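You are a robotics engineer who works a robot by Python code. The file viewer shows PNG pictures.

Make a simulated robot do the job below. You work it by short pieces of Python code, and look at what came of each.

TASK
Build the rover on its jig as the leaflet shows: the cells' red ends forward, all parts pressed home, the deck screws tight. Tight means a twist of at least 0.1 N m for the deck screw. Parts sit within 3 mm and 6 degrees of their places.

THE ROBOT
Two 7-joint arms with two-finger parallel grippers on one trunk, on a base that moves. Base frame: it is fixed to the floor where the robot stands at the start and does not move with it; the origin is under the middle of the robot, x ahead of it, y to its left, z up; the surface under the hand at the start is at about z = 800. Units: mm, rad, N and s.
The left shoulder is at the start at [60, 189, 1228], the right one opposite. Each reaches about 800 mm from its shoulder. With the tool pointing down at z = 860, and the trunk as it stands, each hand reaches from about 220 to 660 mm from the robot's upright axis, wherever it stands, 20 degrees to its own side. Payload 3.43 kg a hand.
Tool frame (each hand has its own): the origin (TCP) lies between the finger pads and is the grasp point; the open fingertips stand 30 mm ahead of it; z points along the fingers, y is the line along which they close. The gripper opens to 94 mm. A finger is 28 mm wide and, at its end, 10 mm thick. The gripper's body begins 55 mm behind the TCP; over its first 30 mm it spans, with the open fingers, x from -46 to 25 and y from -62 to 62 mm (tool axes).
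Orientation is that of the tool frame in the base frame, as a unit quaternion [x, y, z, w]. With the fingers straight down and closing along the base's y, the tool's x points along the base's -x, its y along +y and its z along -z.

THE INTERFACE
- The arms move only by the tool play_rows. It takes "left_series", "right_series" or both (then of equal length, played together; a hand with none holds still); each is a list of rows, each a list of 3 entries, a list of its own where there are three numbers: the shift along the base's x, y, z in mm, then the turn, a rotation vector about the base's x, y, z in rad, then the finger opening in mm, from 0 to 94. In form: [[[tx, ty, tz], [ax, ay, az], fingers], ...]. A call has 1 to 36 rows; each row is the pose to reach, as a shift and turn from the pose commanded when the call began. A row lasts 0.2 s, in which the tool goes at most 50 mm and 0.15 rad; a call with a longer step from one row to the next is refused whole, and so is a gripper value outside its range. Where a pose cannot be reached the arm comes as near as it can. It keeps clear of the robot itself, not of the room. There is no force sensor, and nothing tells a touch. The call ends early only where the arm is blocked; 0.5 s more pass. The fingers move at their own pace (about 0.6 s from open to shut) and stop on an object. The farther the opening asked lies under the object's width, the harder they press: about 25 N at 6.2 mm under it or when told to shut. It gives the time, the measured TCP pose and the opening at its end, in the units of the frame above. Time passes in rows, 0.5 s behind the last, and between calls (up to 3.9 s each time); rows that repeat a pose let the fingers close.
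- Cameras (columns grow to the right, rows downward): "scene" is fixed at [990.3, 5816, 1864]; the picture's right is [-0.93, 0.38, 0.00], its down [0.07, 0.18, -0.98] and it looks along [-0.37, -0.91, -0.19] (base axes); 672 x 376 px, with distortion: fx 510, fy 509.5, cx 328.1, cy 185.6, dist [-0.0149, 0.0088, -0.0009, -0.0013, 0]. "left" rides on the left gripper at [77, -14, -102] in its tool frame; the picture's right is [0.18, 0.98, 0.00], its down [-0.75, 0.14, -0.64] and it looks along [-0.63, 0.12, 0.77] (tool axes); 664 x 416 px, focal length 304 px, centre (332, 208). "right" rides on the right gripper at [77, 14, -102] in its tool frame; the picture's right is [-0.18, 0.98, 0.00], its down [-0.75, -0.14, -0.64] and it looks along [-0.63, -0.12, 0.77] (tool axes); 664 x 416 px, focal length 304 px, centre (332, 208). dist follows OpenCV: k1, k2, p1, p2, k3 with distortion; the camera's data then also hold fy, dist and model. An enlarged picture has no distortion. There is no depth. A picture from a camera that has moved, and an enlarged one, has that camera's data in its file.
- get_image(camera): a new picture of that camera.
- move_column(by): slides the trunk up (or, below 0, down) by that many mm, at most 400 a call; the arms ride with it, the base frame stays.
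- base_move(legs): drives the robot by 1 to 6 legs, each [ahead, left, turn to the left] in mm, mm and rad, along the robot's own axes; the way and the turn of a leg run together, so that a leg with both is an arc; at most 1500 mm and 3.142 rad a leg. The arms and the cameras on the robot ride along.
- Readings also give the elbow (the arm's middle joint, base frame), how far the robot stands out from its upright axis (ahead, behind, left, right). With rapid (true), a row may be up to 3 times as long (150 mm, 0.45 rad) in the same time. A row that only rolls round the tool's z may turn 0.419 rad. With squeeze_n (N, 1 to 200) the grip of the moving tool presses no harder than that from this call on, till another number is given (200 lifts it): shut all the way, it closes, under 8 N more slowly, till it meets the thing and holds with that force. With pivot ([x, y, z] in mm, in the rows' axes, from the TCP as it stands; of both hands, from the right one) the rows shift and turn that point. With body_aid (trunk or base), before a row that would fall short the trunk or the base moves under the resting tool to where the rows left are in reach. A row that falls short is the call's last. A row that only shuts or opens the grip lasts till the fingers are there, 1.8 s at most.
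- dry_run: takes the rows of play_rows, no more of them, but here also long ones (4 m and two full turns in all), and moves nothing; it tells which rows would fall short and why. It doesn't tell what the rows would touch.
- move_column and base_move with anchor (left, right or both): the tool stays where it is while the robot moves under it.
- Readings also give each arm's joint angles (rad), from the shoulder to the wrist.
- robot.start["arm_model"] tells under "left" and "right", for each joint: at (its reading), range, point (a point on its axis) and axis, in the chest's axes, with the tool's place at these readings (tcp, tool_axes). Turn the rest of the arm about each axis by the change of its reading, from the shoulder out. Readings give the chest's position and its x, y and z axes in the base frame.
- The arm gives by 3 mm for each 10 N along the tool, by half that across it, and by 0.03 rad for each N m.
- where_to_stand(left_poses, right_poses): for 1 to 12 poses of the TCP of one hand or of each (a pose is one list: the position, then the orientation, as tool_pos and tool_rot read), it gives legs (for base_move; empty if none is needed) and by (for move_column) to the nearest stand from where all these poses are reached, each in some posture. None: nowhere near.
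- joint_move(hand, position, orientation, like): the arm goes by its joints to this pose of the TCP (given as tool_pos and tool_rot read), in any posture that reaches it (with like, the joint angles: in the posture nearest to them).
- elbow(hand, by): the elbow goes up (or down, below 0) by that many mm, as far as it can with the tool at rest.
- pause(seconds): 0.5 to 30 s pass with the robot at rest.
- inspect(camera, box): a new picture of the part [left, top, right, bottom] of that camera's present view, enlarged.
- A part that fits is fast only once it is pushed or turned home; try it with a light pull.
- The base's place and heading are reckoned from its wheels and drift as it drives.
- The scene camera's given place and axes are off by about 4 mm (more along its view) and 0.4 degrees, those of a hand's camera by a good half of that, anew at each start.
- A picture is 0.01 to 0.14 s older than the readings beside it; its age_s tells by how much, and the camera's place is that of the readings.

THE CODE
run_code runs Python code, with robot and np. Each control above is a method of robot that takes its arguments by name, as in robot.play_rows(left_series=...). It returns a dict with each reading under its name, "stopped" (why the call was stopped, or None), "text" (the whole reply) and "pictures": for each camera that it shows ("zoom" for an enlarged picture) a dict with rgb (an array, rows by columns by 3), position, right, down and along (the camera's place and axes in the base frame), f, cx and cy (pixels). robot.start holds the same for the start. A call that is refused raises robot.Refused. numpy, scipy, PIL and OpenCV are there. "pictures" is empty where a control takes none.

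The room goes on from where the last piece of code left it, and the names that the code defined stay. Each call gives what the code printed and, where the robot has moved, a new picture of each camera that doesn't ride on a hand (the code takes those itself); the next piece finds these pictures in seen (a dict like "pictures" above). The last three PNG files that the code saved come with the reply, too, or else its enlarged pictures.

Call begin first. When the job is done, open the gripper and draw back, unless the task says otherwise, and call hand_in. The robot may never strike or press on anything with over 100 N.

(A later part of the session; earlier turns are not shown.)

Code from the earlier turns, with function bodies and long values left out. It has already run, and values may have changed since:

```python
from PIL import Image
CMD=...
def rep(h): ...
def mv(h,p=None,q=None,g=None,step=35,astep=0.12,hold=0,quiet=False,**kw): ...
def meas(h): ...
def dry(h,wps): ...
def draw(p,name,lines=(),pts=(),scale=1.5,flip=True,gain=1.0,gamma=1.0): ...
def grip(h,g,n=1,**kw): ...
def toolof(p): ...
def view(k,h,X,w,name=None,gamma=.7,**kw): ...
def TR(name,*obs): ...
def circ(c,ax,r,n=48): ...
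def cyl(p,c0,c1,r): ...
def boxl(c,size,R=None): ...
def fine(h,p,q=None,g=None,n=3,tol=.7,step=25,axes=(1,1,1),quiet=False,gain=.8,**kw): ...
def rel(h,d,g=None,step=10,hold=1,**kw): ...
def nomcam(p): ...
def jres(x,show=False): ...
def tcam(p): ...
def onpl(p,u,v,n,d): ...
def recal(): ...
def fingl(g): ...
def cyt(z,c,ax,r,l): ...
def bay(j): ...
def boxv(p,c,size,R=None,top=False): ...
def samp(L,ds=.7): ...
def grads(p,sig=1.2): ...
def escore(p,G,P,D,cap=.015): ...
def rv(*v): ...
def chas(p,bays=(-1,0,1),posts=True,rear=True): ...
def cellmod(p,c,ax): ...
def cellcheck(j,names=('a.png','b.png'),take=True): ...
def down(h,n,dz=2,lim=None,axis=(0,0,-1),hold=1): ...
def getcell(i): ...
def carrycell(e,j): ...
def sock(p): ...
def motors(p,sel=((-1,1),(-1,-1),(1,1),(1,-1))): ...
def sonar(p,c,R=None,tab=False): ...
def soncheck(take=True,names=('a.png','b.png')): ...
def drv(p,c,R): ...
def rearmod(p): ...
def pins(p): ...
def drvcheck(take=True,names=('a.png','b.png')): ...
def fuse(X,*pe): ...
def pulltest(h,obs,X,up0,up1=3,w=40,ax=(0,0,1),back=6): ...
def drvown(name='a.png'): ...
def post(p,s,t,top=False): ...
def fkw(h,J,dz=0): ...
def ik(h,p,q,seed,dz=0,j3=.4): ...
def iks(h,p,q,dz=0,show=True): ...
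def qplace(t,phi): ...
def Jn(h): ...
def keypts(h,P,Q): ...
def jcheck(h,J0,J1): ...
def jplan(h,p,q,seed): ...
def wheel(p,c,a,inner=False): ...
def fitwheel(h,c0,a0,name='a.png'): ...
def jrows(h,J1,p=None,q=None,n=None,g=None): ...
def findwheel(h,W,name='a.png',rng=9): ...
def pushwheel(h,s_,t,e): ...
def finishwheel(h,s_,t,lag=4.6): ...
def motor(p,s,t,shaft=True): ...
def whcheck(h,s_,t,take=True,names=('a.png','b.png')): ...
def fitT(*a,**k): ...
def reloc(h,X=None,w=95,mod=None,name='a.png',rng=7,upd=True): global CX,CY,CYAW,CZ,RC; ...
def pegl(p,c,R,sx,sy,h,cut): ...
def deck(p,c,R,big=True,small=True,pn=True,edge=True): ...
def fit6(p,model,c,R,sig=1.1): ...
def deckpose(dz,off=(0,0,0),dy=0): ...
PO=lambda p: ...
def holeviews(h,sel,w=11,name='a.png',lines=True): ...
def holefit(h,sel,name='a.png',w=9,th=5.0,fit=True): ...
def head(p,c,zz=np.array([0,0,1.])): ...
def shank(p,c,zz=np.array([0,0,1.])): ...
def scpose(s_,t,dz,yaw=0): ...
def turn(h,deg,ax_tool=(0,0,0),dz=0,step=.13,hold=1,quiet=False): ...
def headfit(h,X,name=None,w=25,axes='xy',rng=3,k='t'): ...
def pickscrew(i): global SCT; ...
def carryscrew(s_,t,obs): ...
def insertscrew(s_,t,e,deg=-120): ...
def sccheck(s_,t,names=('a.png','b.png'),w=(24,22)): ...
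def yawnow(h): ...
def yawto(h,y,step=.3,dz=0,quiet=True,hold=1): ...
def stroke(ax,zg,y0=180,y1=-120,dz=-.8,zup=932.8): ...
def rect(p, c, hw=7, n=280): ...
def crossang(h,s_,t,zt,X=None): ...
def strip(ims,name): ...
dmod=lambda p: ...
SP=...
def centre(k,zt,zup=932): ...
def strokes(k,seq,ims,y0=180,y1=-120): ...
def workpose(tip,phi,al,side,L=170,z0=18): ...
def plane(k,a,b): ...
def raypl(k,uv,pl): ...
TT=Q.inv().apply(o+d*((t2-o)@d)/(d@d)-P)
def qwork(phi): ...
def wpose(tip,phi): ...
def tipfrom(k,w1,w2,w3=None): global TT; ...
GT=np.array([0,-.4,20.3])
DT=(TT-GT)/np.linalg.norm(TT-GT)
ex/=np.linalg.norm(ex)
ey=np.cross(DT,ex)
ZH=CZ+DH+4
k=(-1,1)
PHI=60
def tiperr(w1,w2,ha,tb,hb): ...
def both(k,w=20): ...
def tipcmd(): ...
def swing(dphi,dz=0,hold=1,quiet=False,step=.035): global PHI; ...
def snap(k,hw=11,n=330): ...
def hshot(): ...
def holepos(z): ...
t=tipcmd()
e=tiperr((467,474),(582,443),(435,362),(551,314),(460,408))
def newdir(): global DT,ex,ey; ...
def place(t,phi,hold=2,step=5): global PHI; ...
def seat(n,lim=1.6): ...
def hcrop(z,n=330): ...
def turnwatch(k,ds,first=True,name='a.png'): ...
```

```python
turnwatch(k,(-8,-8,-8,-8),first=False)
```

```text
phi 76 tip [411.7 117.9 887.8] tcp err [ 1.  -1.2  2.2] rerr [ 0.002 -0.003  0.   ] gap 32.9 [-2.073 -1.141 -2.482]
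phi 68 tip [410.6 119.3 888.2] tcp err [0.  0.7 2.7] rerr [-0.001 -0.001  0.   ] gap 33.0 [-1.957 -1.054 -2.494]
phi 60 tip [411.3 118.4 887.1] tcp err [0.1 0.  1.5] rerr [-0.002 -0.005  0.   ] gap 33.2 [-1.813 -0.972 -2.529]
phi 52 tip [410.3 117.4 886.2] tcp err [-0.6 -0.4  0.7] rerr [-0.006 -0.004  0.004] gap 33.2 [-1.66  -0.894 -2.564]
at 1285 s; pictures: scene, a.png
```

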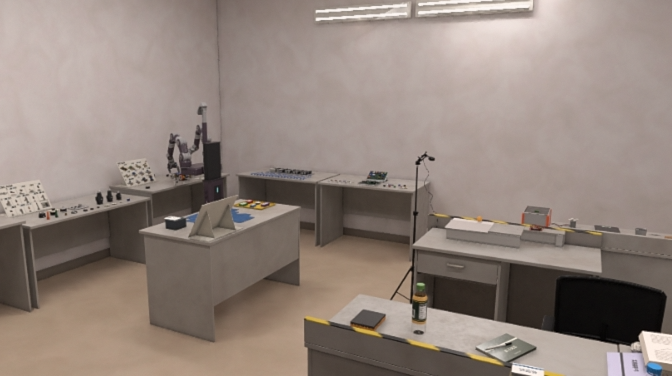

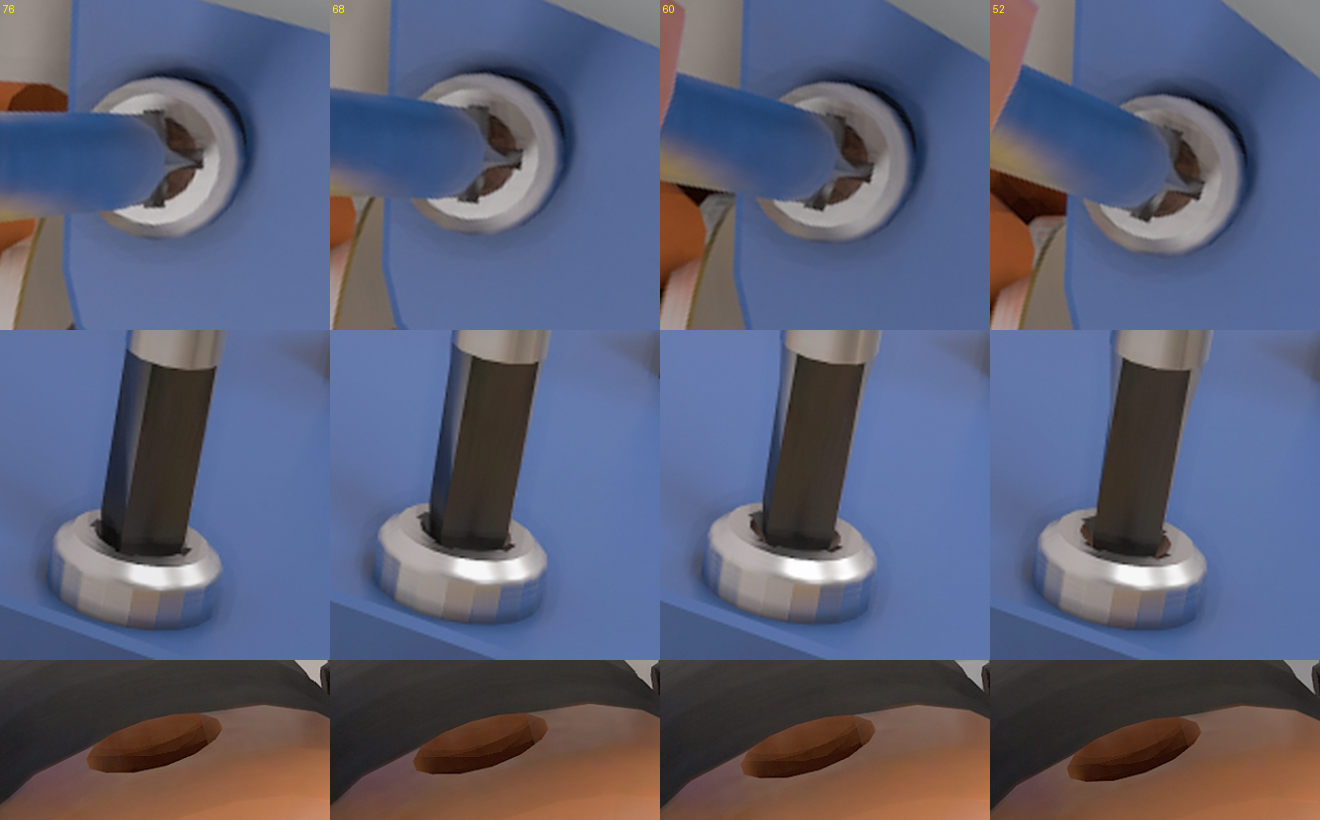

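```python
swing(7,hold=1);grip('right',0,2,squeeze_n=200,quiet=True)
swing(0,12,hold=1)
z=view('s','right',np.r_[SP[k],ZH],25,'c.png')
t=tipcmd();place(t+[0,0,12],PHI,hold=0,step=12)
k=(1,1);SP[k]=SP[k]+[.7,-1.5]
place(np.r_[SP[k]+[1,2],ZH+20],50,hold=0,step=20);place(np.r_[SP[k]+[1,2],ZH+6],50);both(k);rep('right')
```

```text
phi 59 tip [410.3 117.9 886.6] tcp err [ 0.7 -0.8  1.1] rerr [ 0.     0.004 -0.005] gap 33.2 [-1.801 -0.96  -2.517]
phi 59 tip [410.7 119.5 897.1] tcp err [ 0.1 -0.1 -0.5] rerr [ 0.004 -0.002  0.005] gap 33.0 [-1.824 -0.977 -2.487]
right pos [ 490.7  102.8 1080.3] err [-0.2 -1.1  0.4] rerr [-0.    -0.005 -0.002] gap 33.0 J [0.311, 0.382, 0.284, 1.829, -1.705, -0.848, -2.314] t 1290.8
at 1291 s; pictures: scene, c.png, a.png, b.png
```

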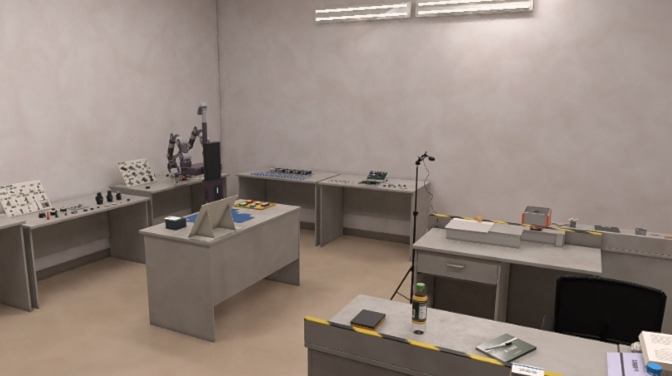

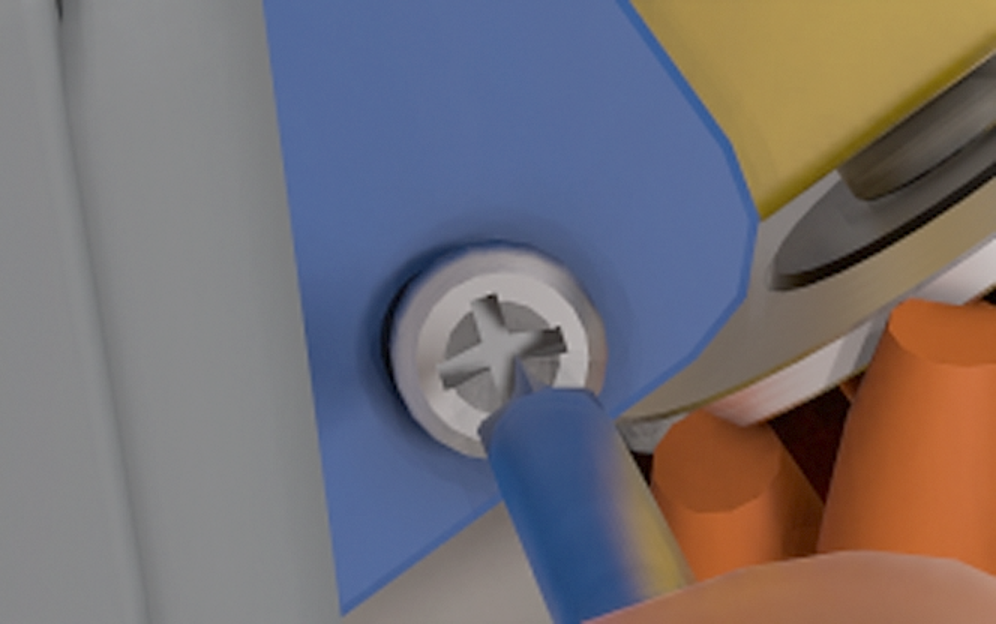

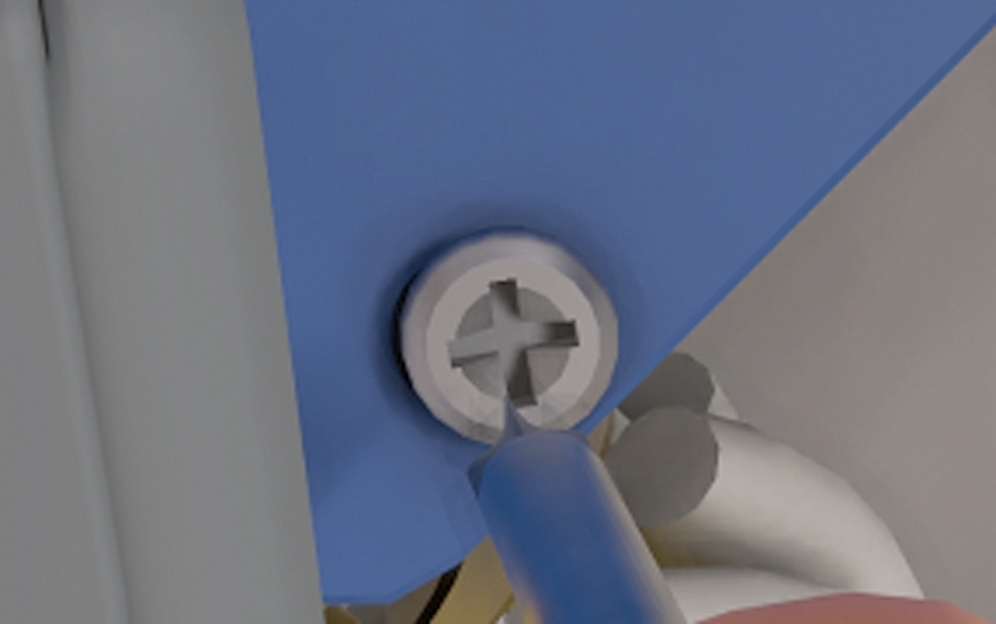

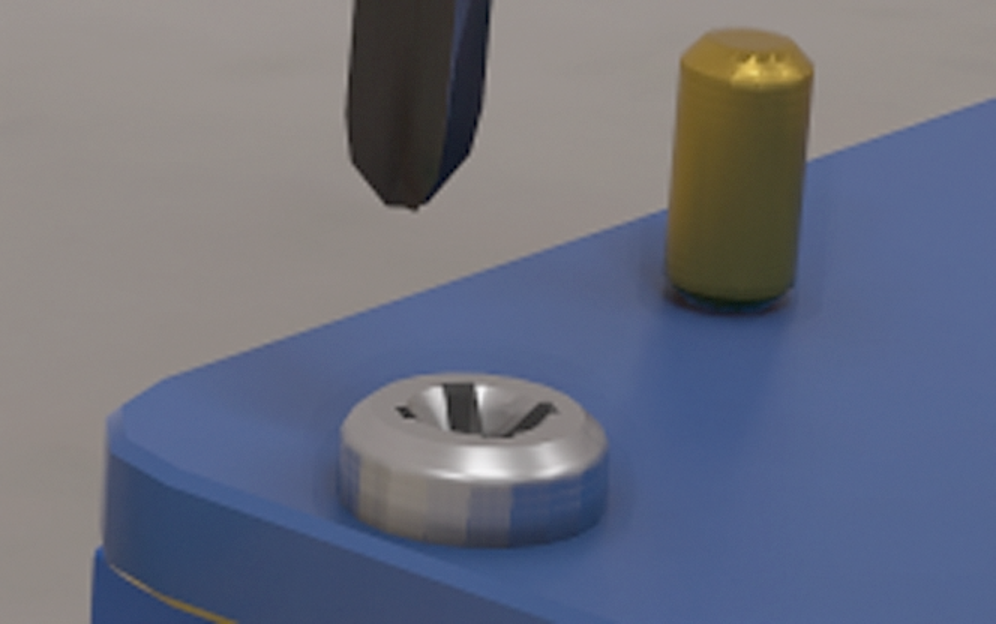

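```python
e=tiperr((468,472),(584,435),(514,343),(402,207),(476,410))
newdir();place(tipcmd()-e+[0,0,2.5],43);both(k)
```

```text
tip [-136.5   -0.3  122.7] was [-137.6    0.1  121.2] roll 10.0
tip [504.  118.9 900.3] [0.25, 0.25]
head [501.2 116.7 891.9] [0.3, 0.3]
tip-head [2.8 2.2 8.4] model tip [503.9 119.1 898.3]
at 1292 s; pictures: scene, a.png, b.png
```

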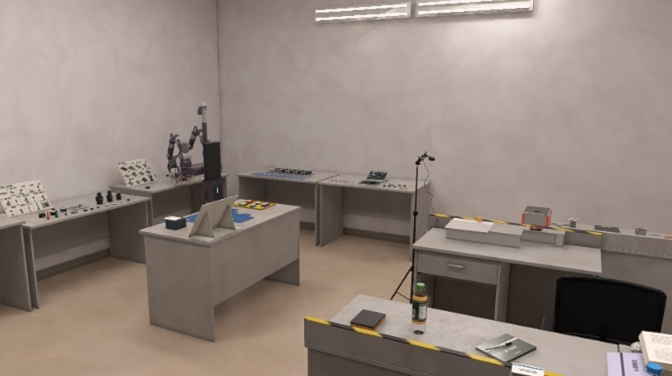

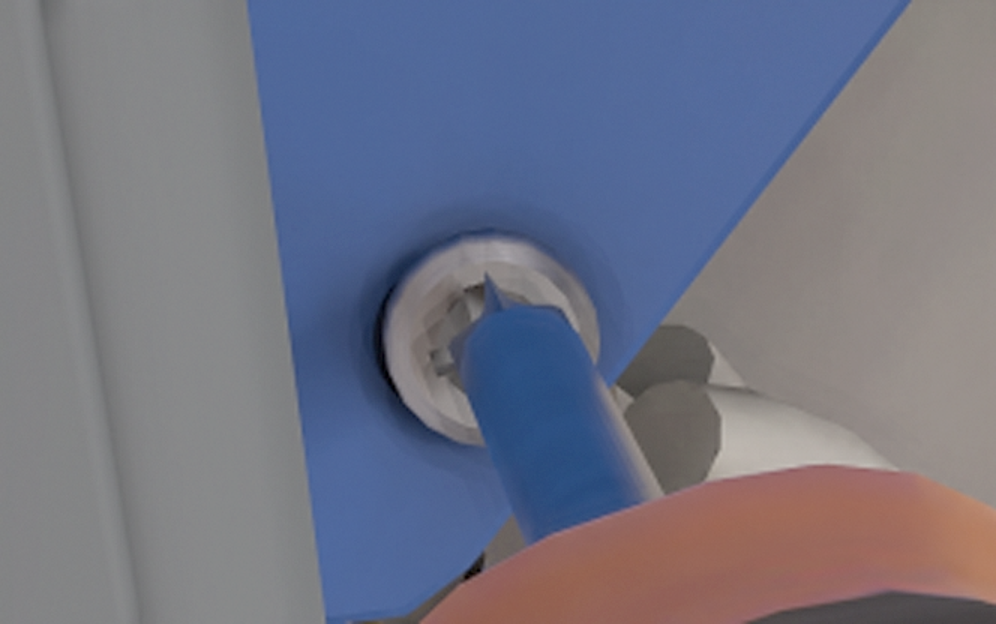

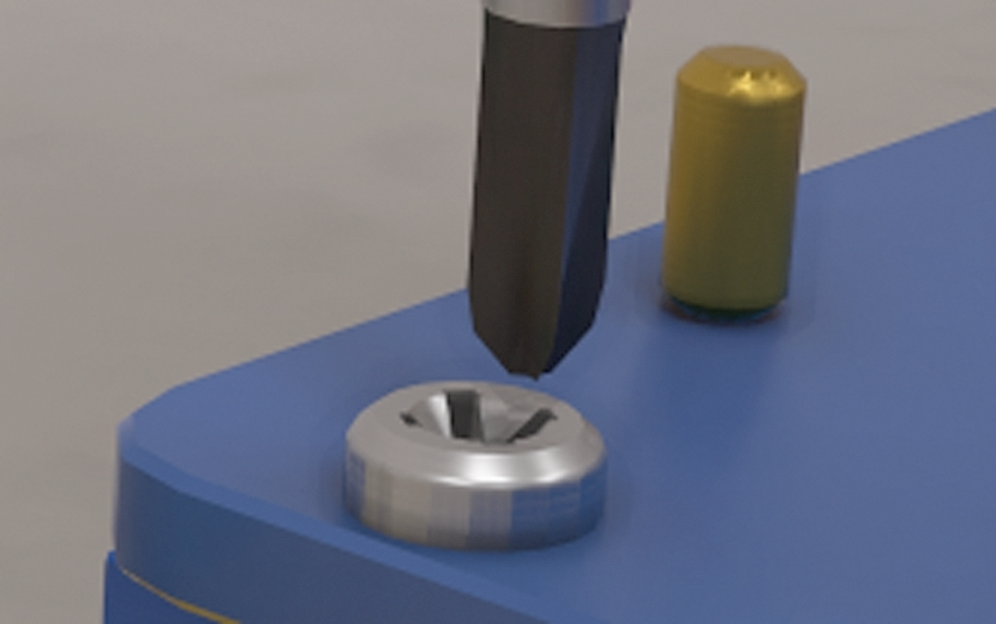

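```python
TT=TT-1.3*DT
def servo(k,n=4,tol=.55,zup=2.6):
    for i in range(n):
        z=view('a','right',np.r_[SP[k],ZH],25);P,Q=toolof(z);t=P+Q.apply(TT)
        d,L=fitT(z,head(z,np.r_[t[:2],ZH+.3]),'xy',rng=4.5);e=np.r_[-d[:2],t[2]-ZH-.3-zup]
        print(' servo e',e.round(1))
        if np.abs(e[:2]).max()<tol:break
        rel('right',-e*[.75,.75,.6],step=3,hold=2,quiet=True)
    draw(z,'b.png',L,pts=[t],gamma=.7)
    return np.abs(e[:2]).max()<1
if servo(k):
    seat(6);turnwatch(k,())
```

```text
servo e [-1.4 -1.  -0.6]
 servo e [ 0.8 -0.   0.7]
 servo e [ 0.3  0.4 -0.5]
phi 43 tip [501.2 116.1 891.7] tcp err [ 0.8 -1.1  0.7] rerr [ 0.001 -0.003 -0.001] gap 33.0 [-1.548 -0.752 -2.374]
phi 43 tip [501.  114.8 890.2] tcp err [ 0.6 -2.4  0.7] rerr [ 0.001 -0.003 -0.001] gap 33.0 [-1.545 -0.752 -2.381]
phi 43 tip [501.8 117.2 887.3] tcp err [ 1.6  0.4 -0.7] rerr [-0.001 -0.002  0.001] gap 33.0 [-1.538 -0.75  -2.388]
phi 43 tip [500.6 115.9 887.4] tcp err [-0.4 -0.7  0.9] rerr [-0.003 -0.007  0.001] gap 33.0 [-1.525 -0.749 -2.402]
phi 43 tip [500.8 116.  887.4] tcp err [ 0.1 -0.9  2.4] rerr [-0.001 -0.005  0.   ] gap 33.0 [-1.534 -0.75  -2.393]
at 1296 s; pictures: scene, b.png, a.png
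```

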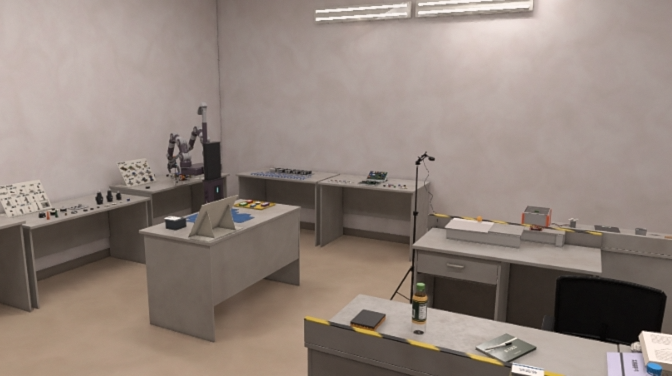

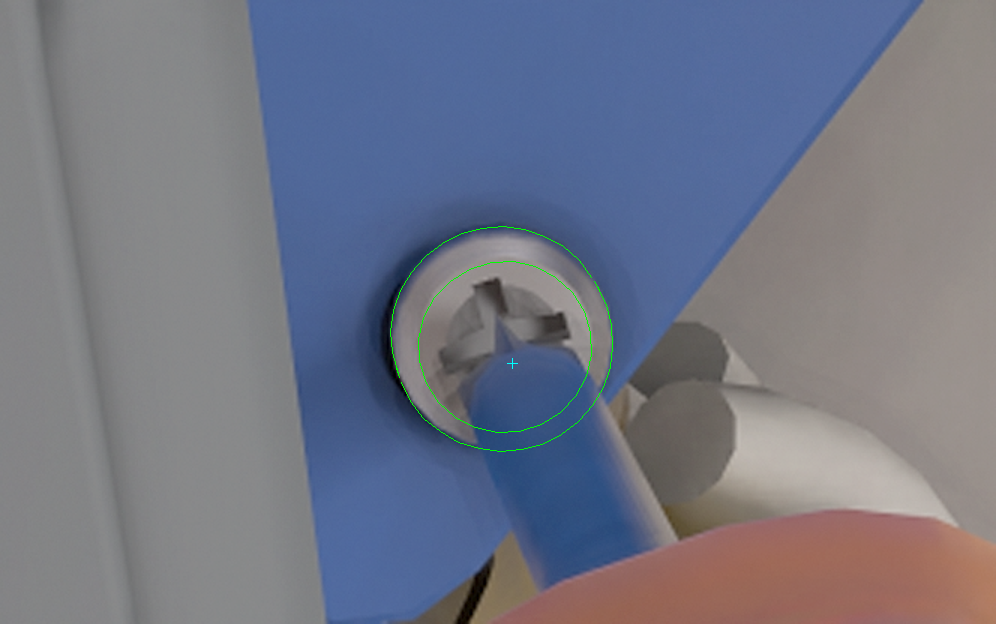

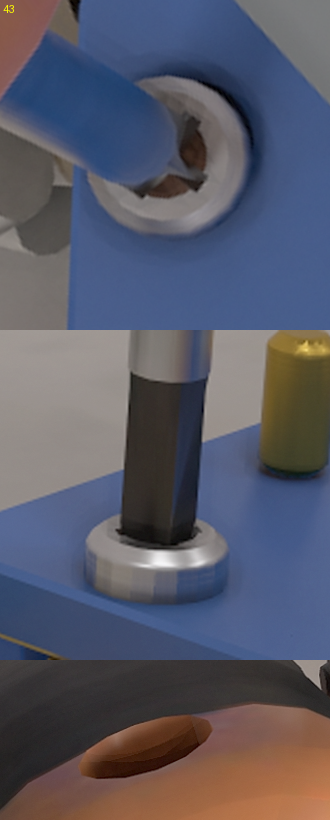

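```python
turnwatch(k,(-16,-15),first=False,name='c.png')
swing(5,hold=1,quiet=True);swing(0,11,hold=1,quiet=True)
swing(90,step=.08,hold=2);both(k)
```

```text
phi 27 tip [501.8 117.8 887.4] tcp err [-0.4  1.4  2.3] rerr [-0.004 -0.013  0.005] gap 32.9 [-1.054 -0.578 -2.587]
phi 12 tip [502.1 116.8 888.6] tcp err [-0.7  1.   3.4] rerr [-0.007 -0.017  0.007] gap 32.9 [-0.447 -0.445 -2.883]
phi 107 tip [501.7 115.5 896.9] tcp err [ 0.9 -1.6  1. ] rerr [ 0.001 -0.006 -0.   ] gap 33.0 [-2.388 -1.691 -2.269]
at 1307 s; pictures: scene, c.png, a.png, b.png
```

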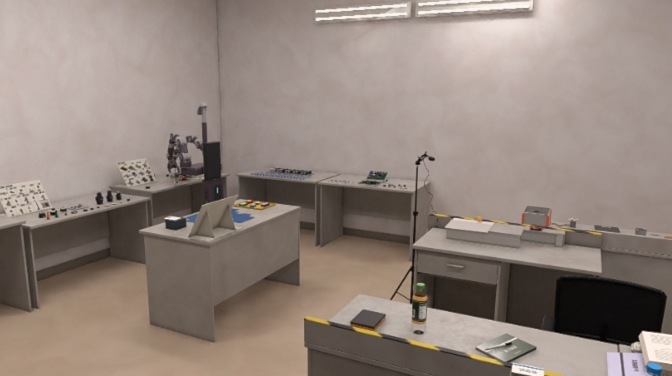

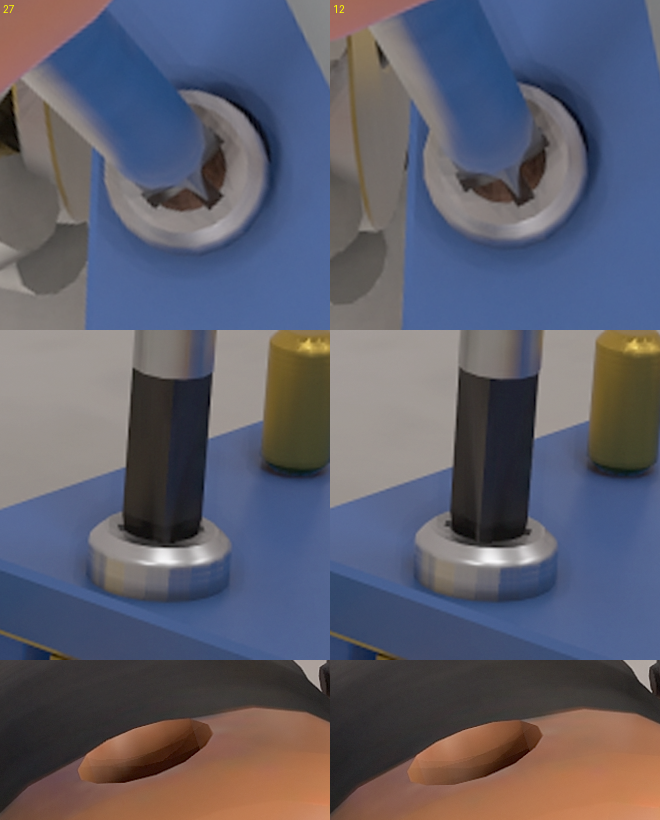

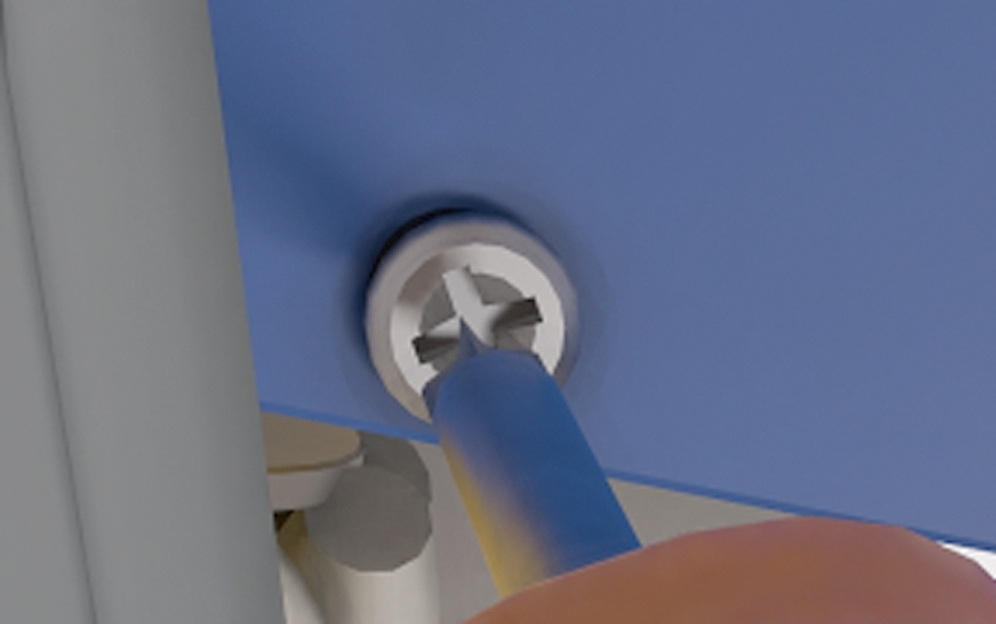

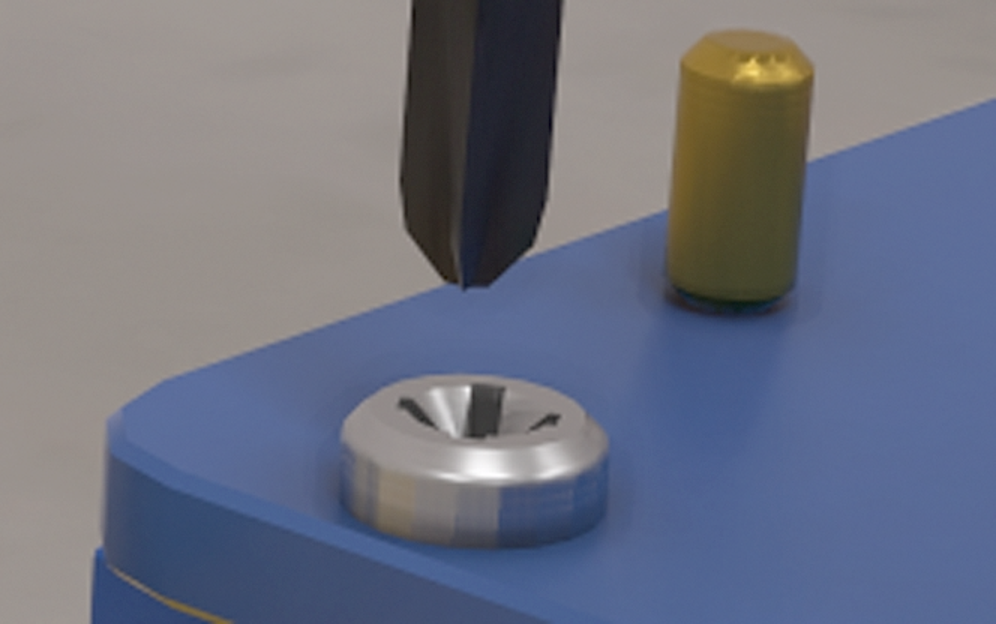

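```python
e=tiperr((422,393),(536,354),(477,329),(466,287),(478,410))
rel('right',-e*.8+[0,0,2],step=3,hold=2,quiet=True)
if servo(k):
    seat(6);grip('right',0,2,squeeze_n=8,quiet=True);turnwatch(k,(-20,-15,-12,-10))
```

```text
tip [-135.5   -0.5  122. ] was [-135.5   -0.3  122. ] roll 11.2
tip [502.  117.1 897.1] [0.26, 0.26]
head [501.6 116.1 891.7] [0.24, 0.24]
tip-head [0.3 0.9 5.4] model tip [501.7 117.1 896.3]
 servo e [0.3 0.6 0.8]
 servo e [ 0.1 -0.3 -1.5]
phi 107 tip [500.5 114.2 892.4] tcp err [ 0.3 -1.8  0.8] rerr [ 0.001 -0.006 -0.   ] gap 33.0 [-2.391 -1.684 -2.278]
phi 107 tip [499.9 114.6 890.6] tcp err [-0.3 -1.7  0.4] rerr [ 0.003 -0.005 -0.002] gap 33.0 [-2.389 -1.681 -2.281]
phi 107 tip [499.1 114.8 889.6] tcp err [-1.3 -1.4  0.9] rerr [ 0.003 -0.007 -0.003] gap 33.0 [-2.389 -1.679 -2.285]
phi 107 tip [500.8 114.2 888.3] tcp err [ 0.7 -2.1  1.1] rerr [ 0.003 -0.005 -0.002] gap 33.0 [-2.391 -1.679 -2.281]
phi 107 tip [500.4 114.  888.1] tcp err [ 0.4 -1.9  2.5] rerr [ 0.    -0.005 -0.003] gap 33.0 [-2.391 -1.677 -2.281]
phi 87 tip [501.2 116.2 887.8] tcp err [ 1.3 -0.3  2.1] rerr [ 0.004 -0.005  0.008] gap 33.3 [-2.229 -1.367 -2.265]
phi 72 tip [500.9 115.8 886.9] tcp err [ 0.9 -1.1  1.1] rerr [ 0.006 -0.006  0.008] gap 33.7 [-2.063 -1.147 -2.271]
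phi 60 tip [500.2 114.8 886.8] tcp err [ 0.3 -1.   1.1] rerr [ 0.    -0.005  0.004] gap 33.5 [-1.888 -0.972 -2.292]
phi 50 tip [499.1 115.1 887.9] tcp err [-0.6 -1.4  2.2] rerr [ 0.003 -0.003  0.005] gap 33.9 [-1.71  -0.846 -2.332]
at 1319 s; pictures: scene, b.png, a.png
```

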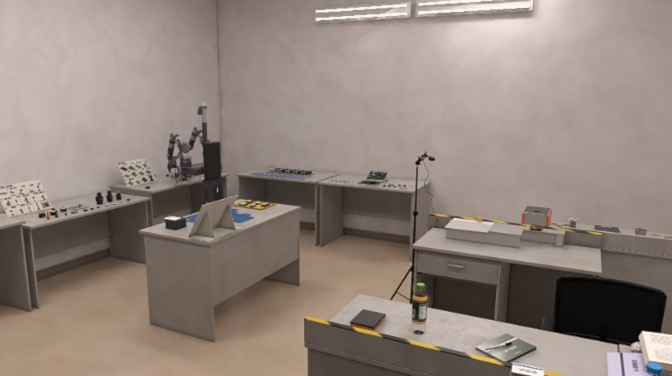

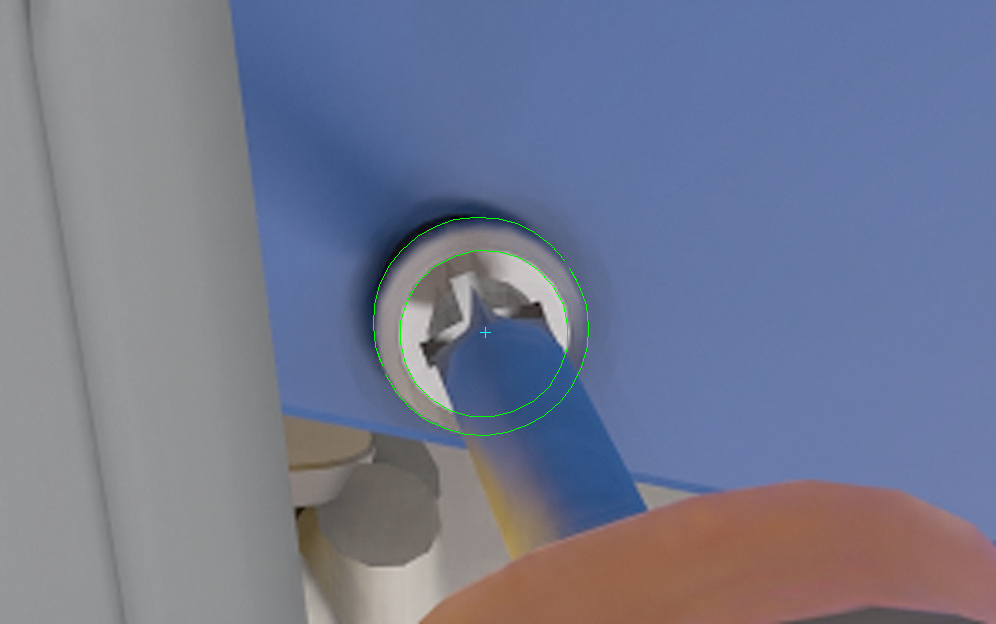

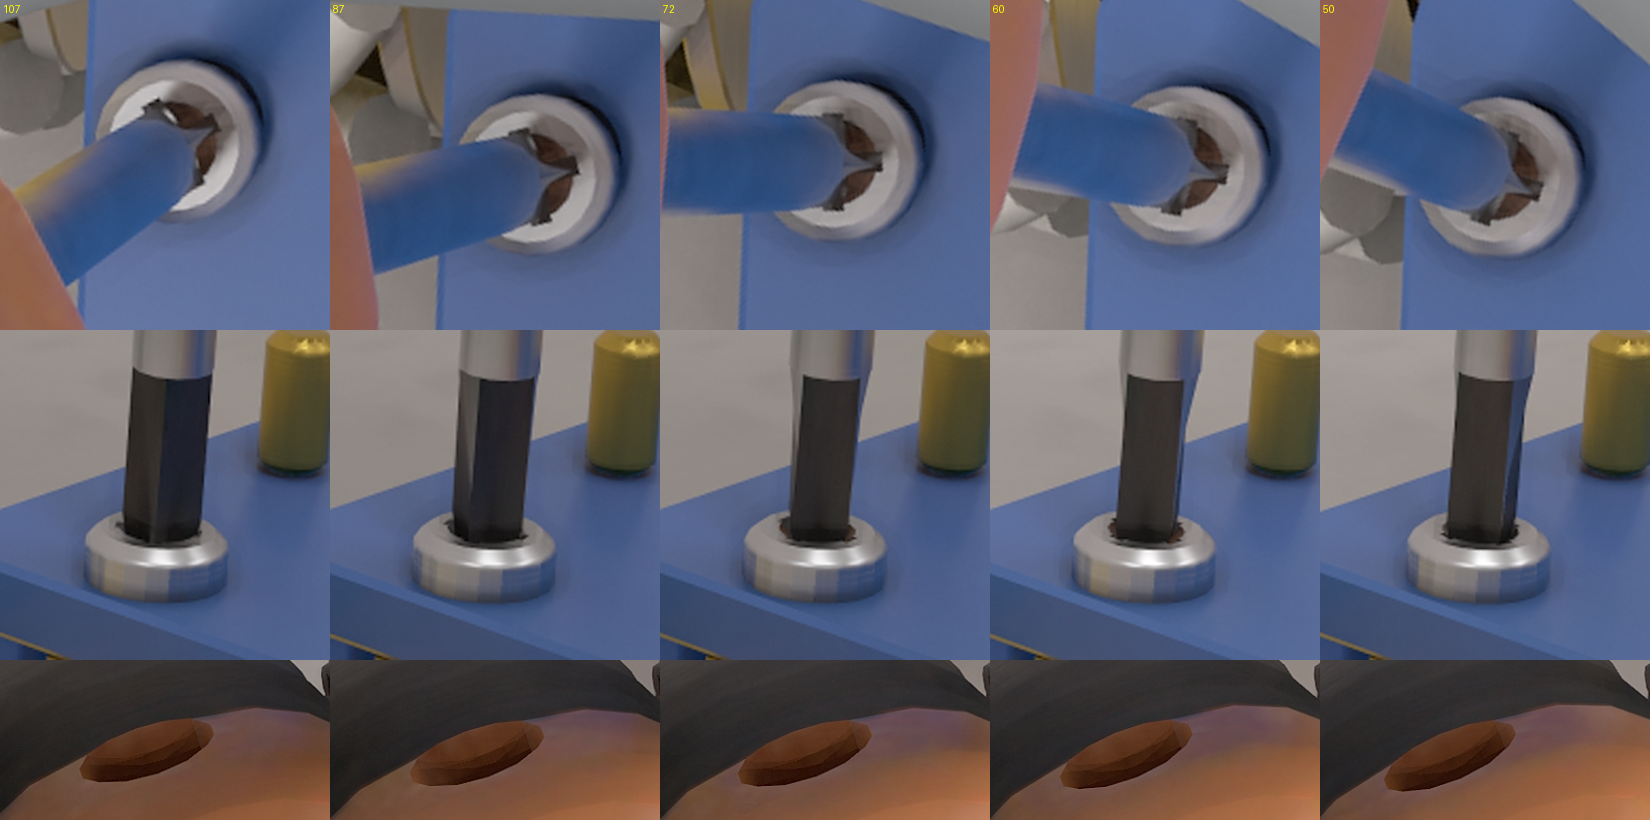

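```python
def leave(k):
    swing(6,hold=1,quiet=True);grip('right',0,2,squeeze_n=200,quiet=True);swing(0,12,hold=1)
    return snap(k)
def goto(k,phi):
    t=tipcmd();place(np.r_[t[:2],ZH+24],PHI,hold=0,step=12)
    place(np.r_[SP[k]+[1,1],ZH+24],phi,hold=0,step=20);place(np.r_[SP[k]+[1,1],ZH+7],phi);both(k);rep('right')
Image.fromarray(leave(k)).save('c.png')
k=(1,-1);goto(k,32)
```

```text
phi 56 tip [498.2 116.  897.4] tcp err [-0.5 -0.6 -0.3] rerr [0.004 0.002 0.003] gap 33.4 [-1.84  -0.923 -2.265]
right pos [ 487.5    8.3 1079.9] err [ 1.8 -0.4  0.1] rerr [0.002 0.    0.002] gap 33.4 J [0.49, 0.298, 0.379, 1.826, -1.613, -0.763, -2.304] t 1325.3
at 1325 s; pictures: scene, c.png, a.png, b.png
```

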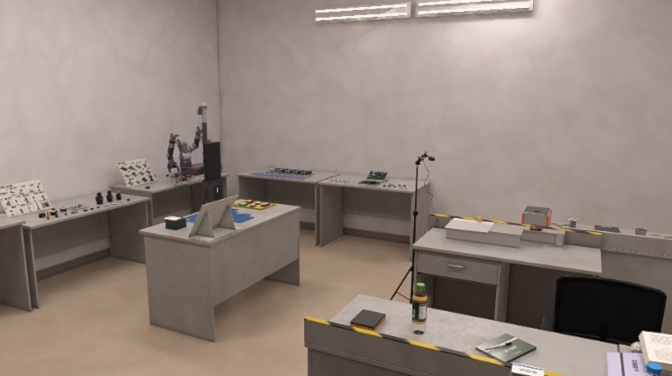

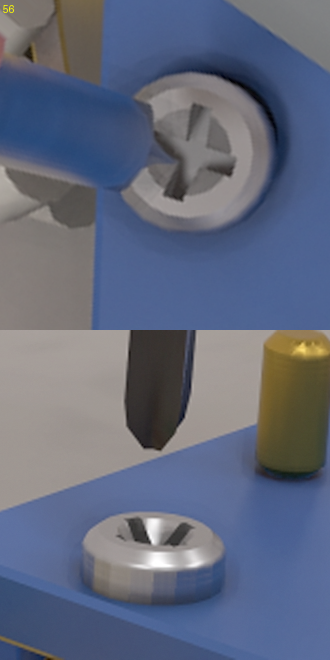

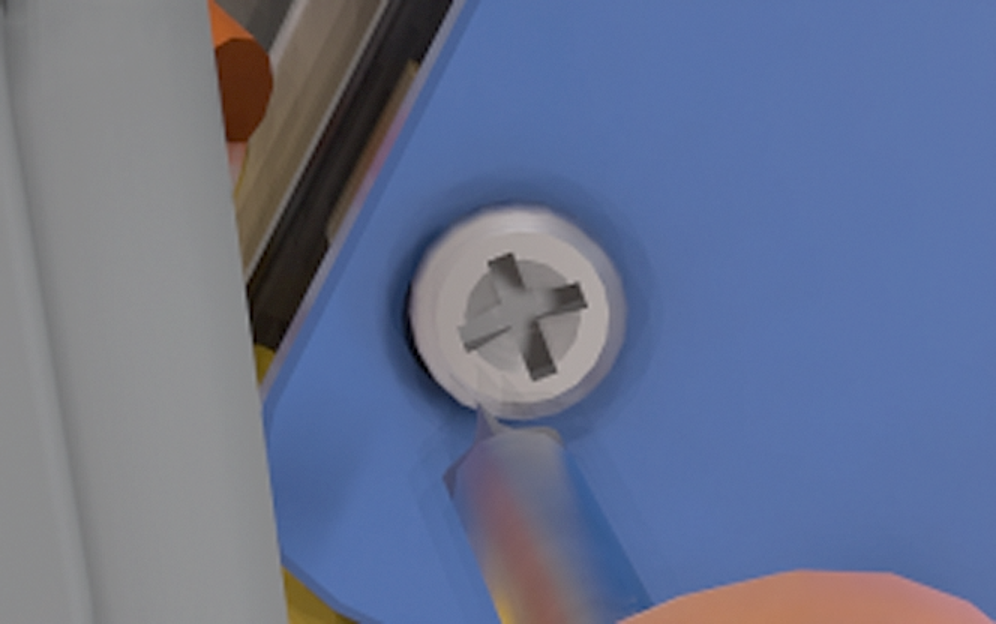

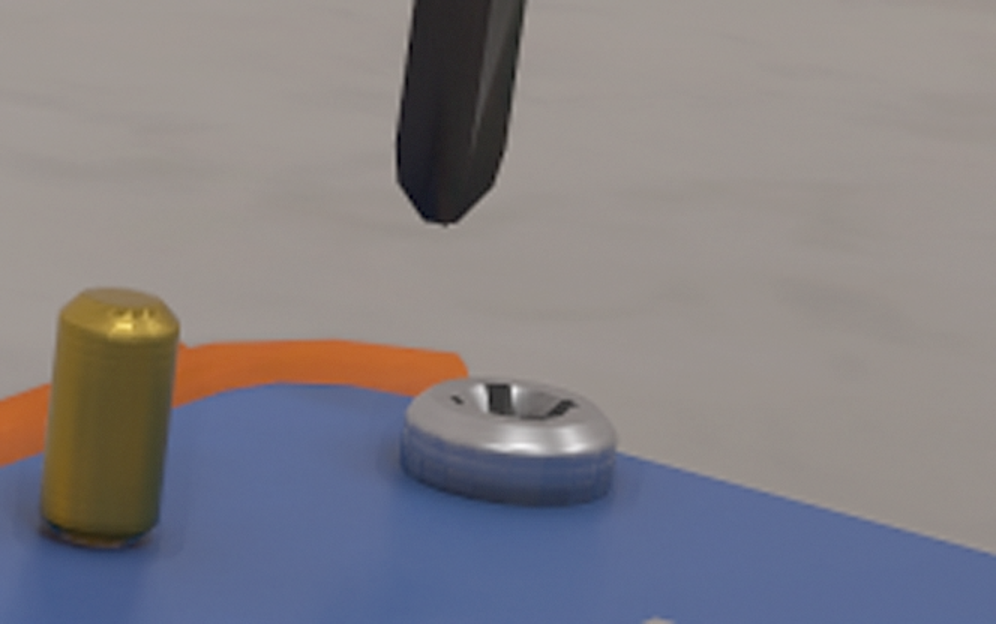

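```python
e=tiperr((443,478),(558,434),(523,317),(443,223),(513,401))
newdir();place(tipcmd()-e*[.9,.9,1]+[0,0,2.8],32)
if servo(k):
    seat(6);turnwatch(k,(-15,-14),name='c.png')
    swing(5,hold=1,quiet=True);swing(0,11,hold=1,quiet=True)
    swing(90,step=.08,hold=2);both(k)
```

```text
tip [-133.9   -0.2  124. ] was [-135.5   -0.5  122. ] roll 13.2
tip [503.2  18.5 900. ] [0.02, 0.02]
head [497.8  18.3 891.7] [0.26, 0.26]
tip-head [5.3 0.2 8.3] model tip [503.2  18.6 899.7]
 servo e [ 0.2 -0.6 -0.3]
 servo e [ 0.6 -0.1 -0.2]
 servo e [ 0.7 -0.1 -0.1]
 servo e [ 0.7 -0.1 -0.1]
phi 32 tip [495.8  18.1 891.6] tcp err [ 0.3 -0.7  0. ] rerr [-0.003 -0.003  0.003] gap 33.4 [-1.6   -0.745 -2.327]
phi 32 tip [496.1  19.3 889.8] tcp err [ 0.7  0.5 -0.3] rerr [-0.003 -0.003  0.003] gap 33.4 [-1.597 -0.745 -2.334]
phi 32 tip [495.7  19.  889. ] tcp err [-0.6 -0.   0.3] rerr [-0.002 -0.007  0.002] gap 33.4 [-1.587 -0.747 -2.344]
phi 32 tip [498.   18.6 886.9] tcp err [ 2.4 -0.6 -0.2] rerr [-0.001 -0.004  0.005] gap 33.4 [-1.59  -0.749 -2.342]
phi 32 tip [498.   18.9 886.5] tcp err [ 2.2 -0.8  0.8] rerr [ 0.001 -0.004  0.002] gap 33.4 [-1.588 -0.749 -2.344]
phi 32 tip [497.9  18.5 886.5] tcp err [ 1.9 -0.9  2.3] rerr [-0.001 -0.006  0.003] gap 33.4 [-1.587 -0.75  -2.347]
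phi 17 tip [498.4  17.7 886.5] tcp err [ 1.9 -0.8  2.3] rerr [-0.005 -0.009  0.004] gap 33.4 [-1.176 -0.572 -2.492]
phi 3 tip [498.   18.4 887.1] tcp err [0.5 0.3 2.8] rerr [-0.008 -0.014  0.008] gap 33.4 [-0.651 -0.422 -2.738]
phi 98 tip [495.8  18.9 895.3] tcp err [ 0.4 -1.3  0.2] rerr [ 0.004 -0.002 -0.002] gap 33.4 [-2.414 -1.731 -2.271]
at 1343 s; pictures: scene, c.png, a.png, b.png
```

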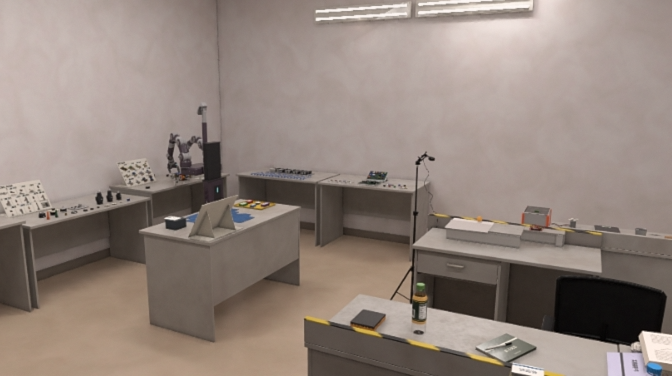

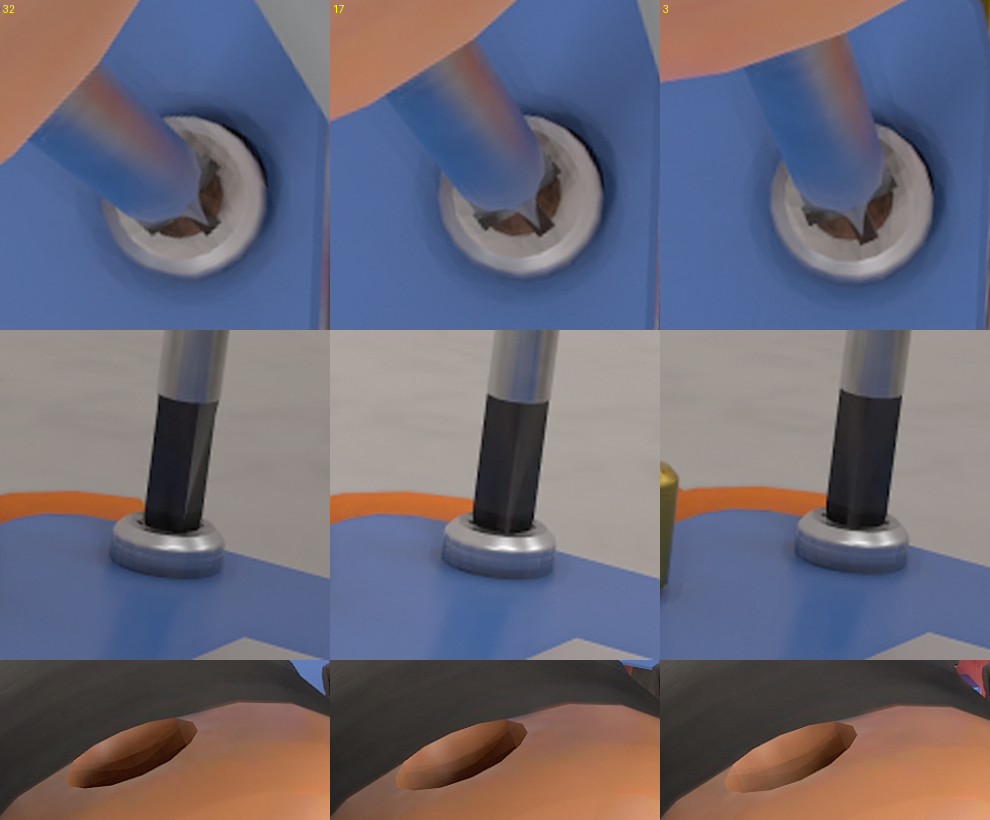

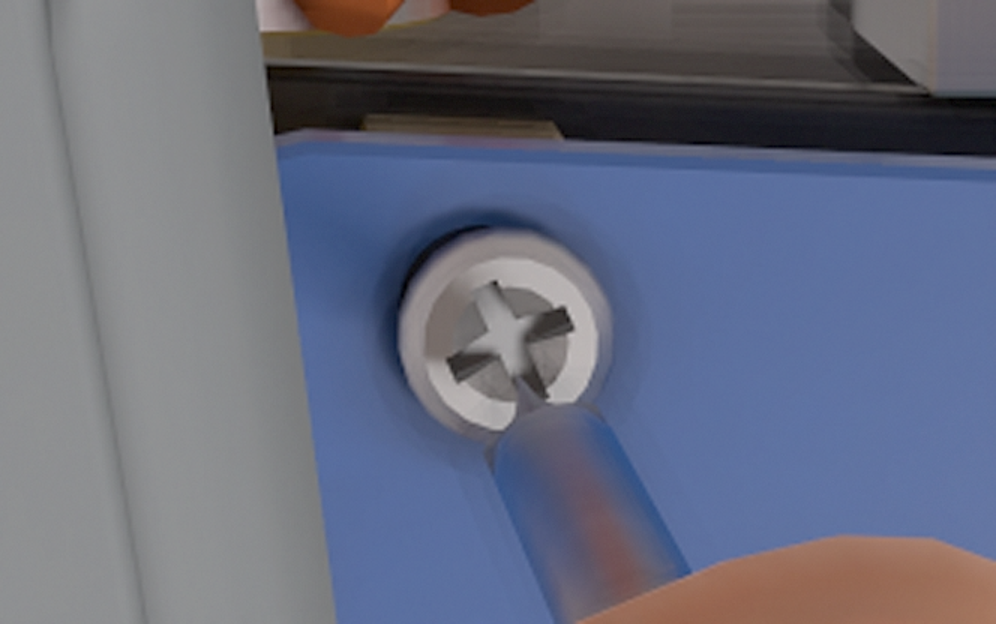

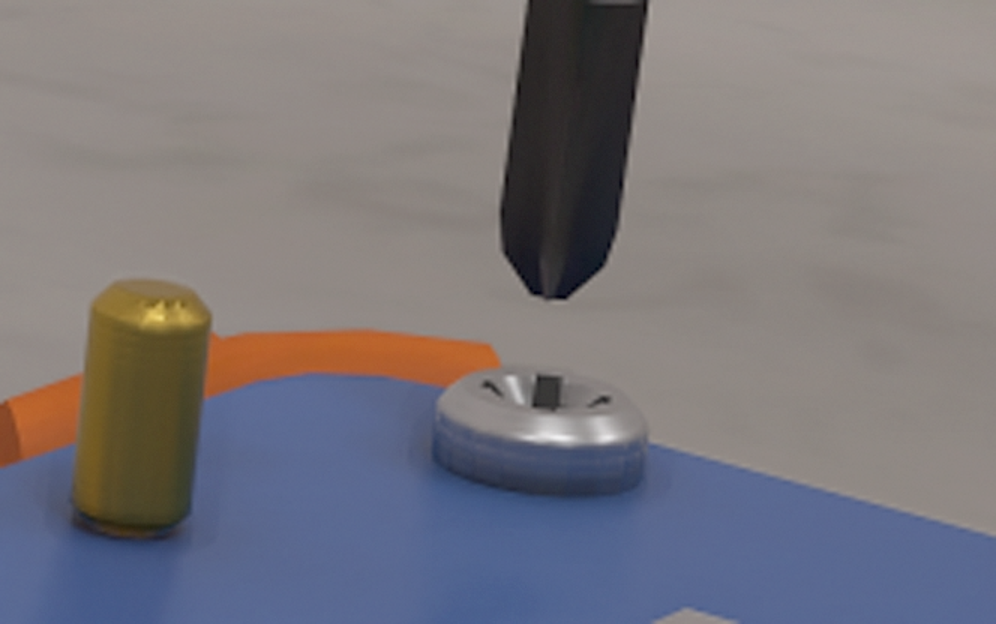

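```python
e=tiperr((485,453),(598,409),(511,344),(549,298),(545,392))
newdir();place(tipcmd()-e*[.9,.9,1]+[0,0,2.8],100)
if servo(k):
    seat(6);grip('right',0,2,squeeze_n=8,quiet=True);turnwatch(k,(-22,-16,-12,-10))
import os
if os.path.exists('b.png'):os.remove('b.png')
```

```text
tip [-133.1    0.   125.1] was [-133.9   -0.2  124. ] roll 13.5
tip [496.6  20.8 898. ] [0.46, 0.46]
head [497.5  17.8 892.2] [0.42, 0.42]
tip-head [-0.9  3.   5.8] model tip [496.9  21.1 897.3]
 servo e [-1.1 -0.1 -0.3]
 servo e [-0.2 -0.3  0.3]
phi 100 tip [497.7  17.4 891.5] tcp err [ 1.5 -0.8  0.6] rerr [ 0.     0.003 -0.004] gap 33.4 [-2.433 -1.77  -2.262]
phi 100 tip [499.1  16.9 890.3] tcp err [ 2.5 -1.6  0.9] rerr [ 0.002  0.    -0.005] gap 33.4 [-2.433 -1.765 -2.265]
phi 100 tip [497.9  18.1 887.5] tcp err [ 1.7 -0.1 -0.4] rerr [ 0.     0.003 -0.004] gap 33.4 [-2.435 -1.761 -2.267]
phi 100 tip [497.   18.5 887.4] tcp err [ 1.  -0.1  1. ] rerr [ 0.003  0.004 -0.004] gap 33.4 [-2.433 -1.761 -2.271]
phi 100 tip [496.9  18.1 887.3] tcp err [ 0.2 -1.3  2.3] rerr [ 0.007 -0.    -0.002] gap 33.4 [-2.431 -1.765 -2.272]
phi 78 tip [497.1  17.  886.5] tcp err [ 0.5 -2.   1.6] rerr [ 0.005 -0.     0.004] gap 33.5 [-2.274 -1.401 -2.239]
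phi 62 tip [496.9  17.2 886.2] tcp err [-0.3 -0.7  1.3] rerr [-0.001 -0.004  0.007] gap 33.8 [-2.108 -1.157 -2.236]
phi 50 tip [496.8  17.9 886. ] tcp err [-0.5 -0.3  1.1] rerr [ 0.    -0.004  0.003] gap 33.7 [-1.941 -0.983 -2.253]
phi 40 tip [498.1  18.4 886.2] tcp err [1.5 0.  1.3] rerr [ 0.001 -0.     0.005] gap 33.1 [-1.777 -0.846 -2.272]
at 1356 s; pictures: scene, a.png
```

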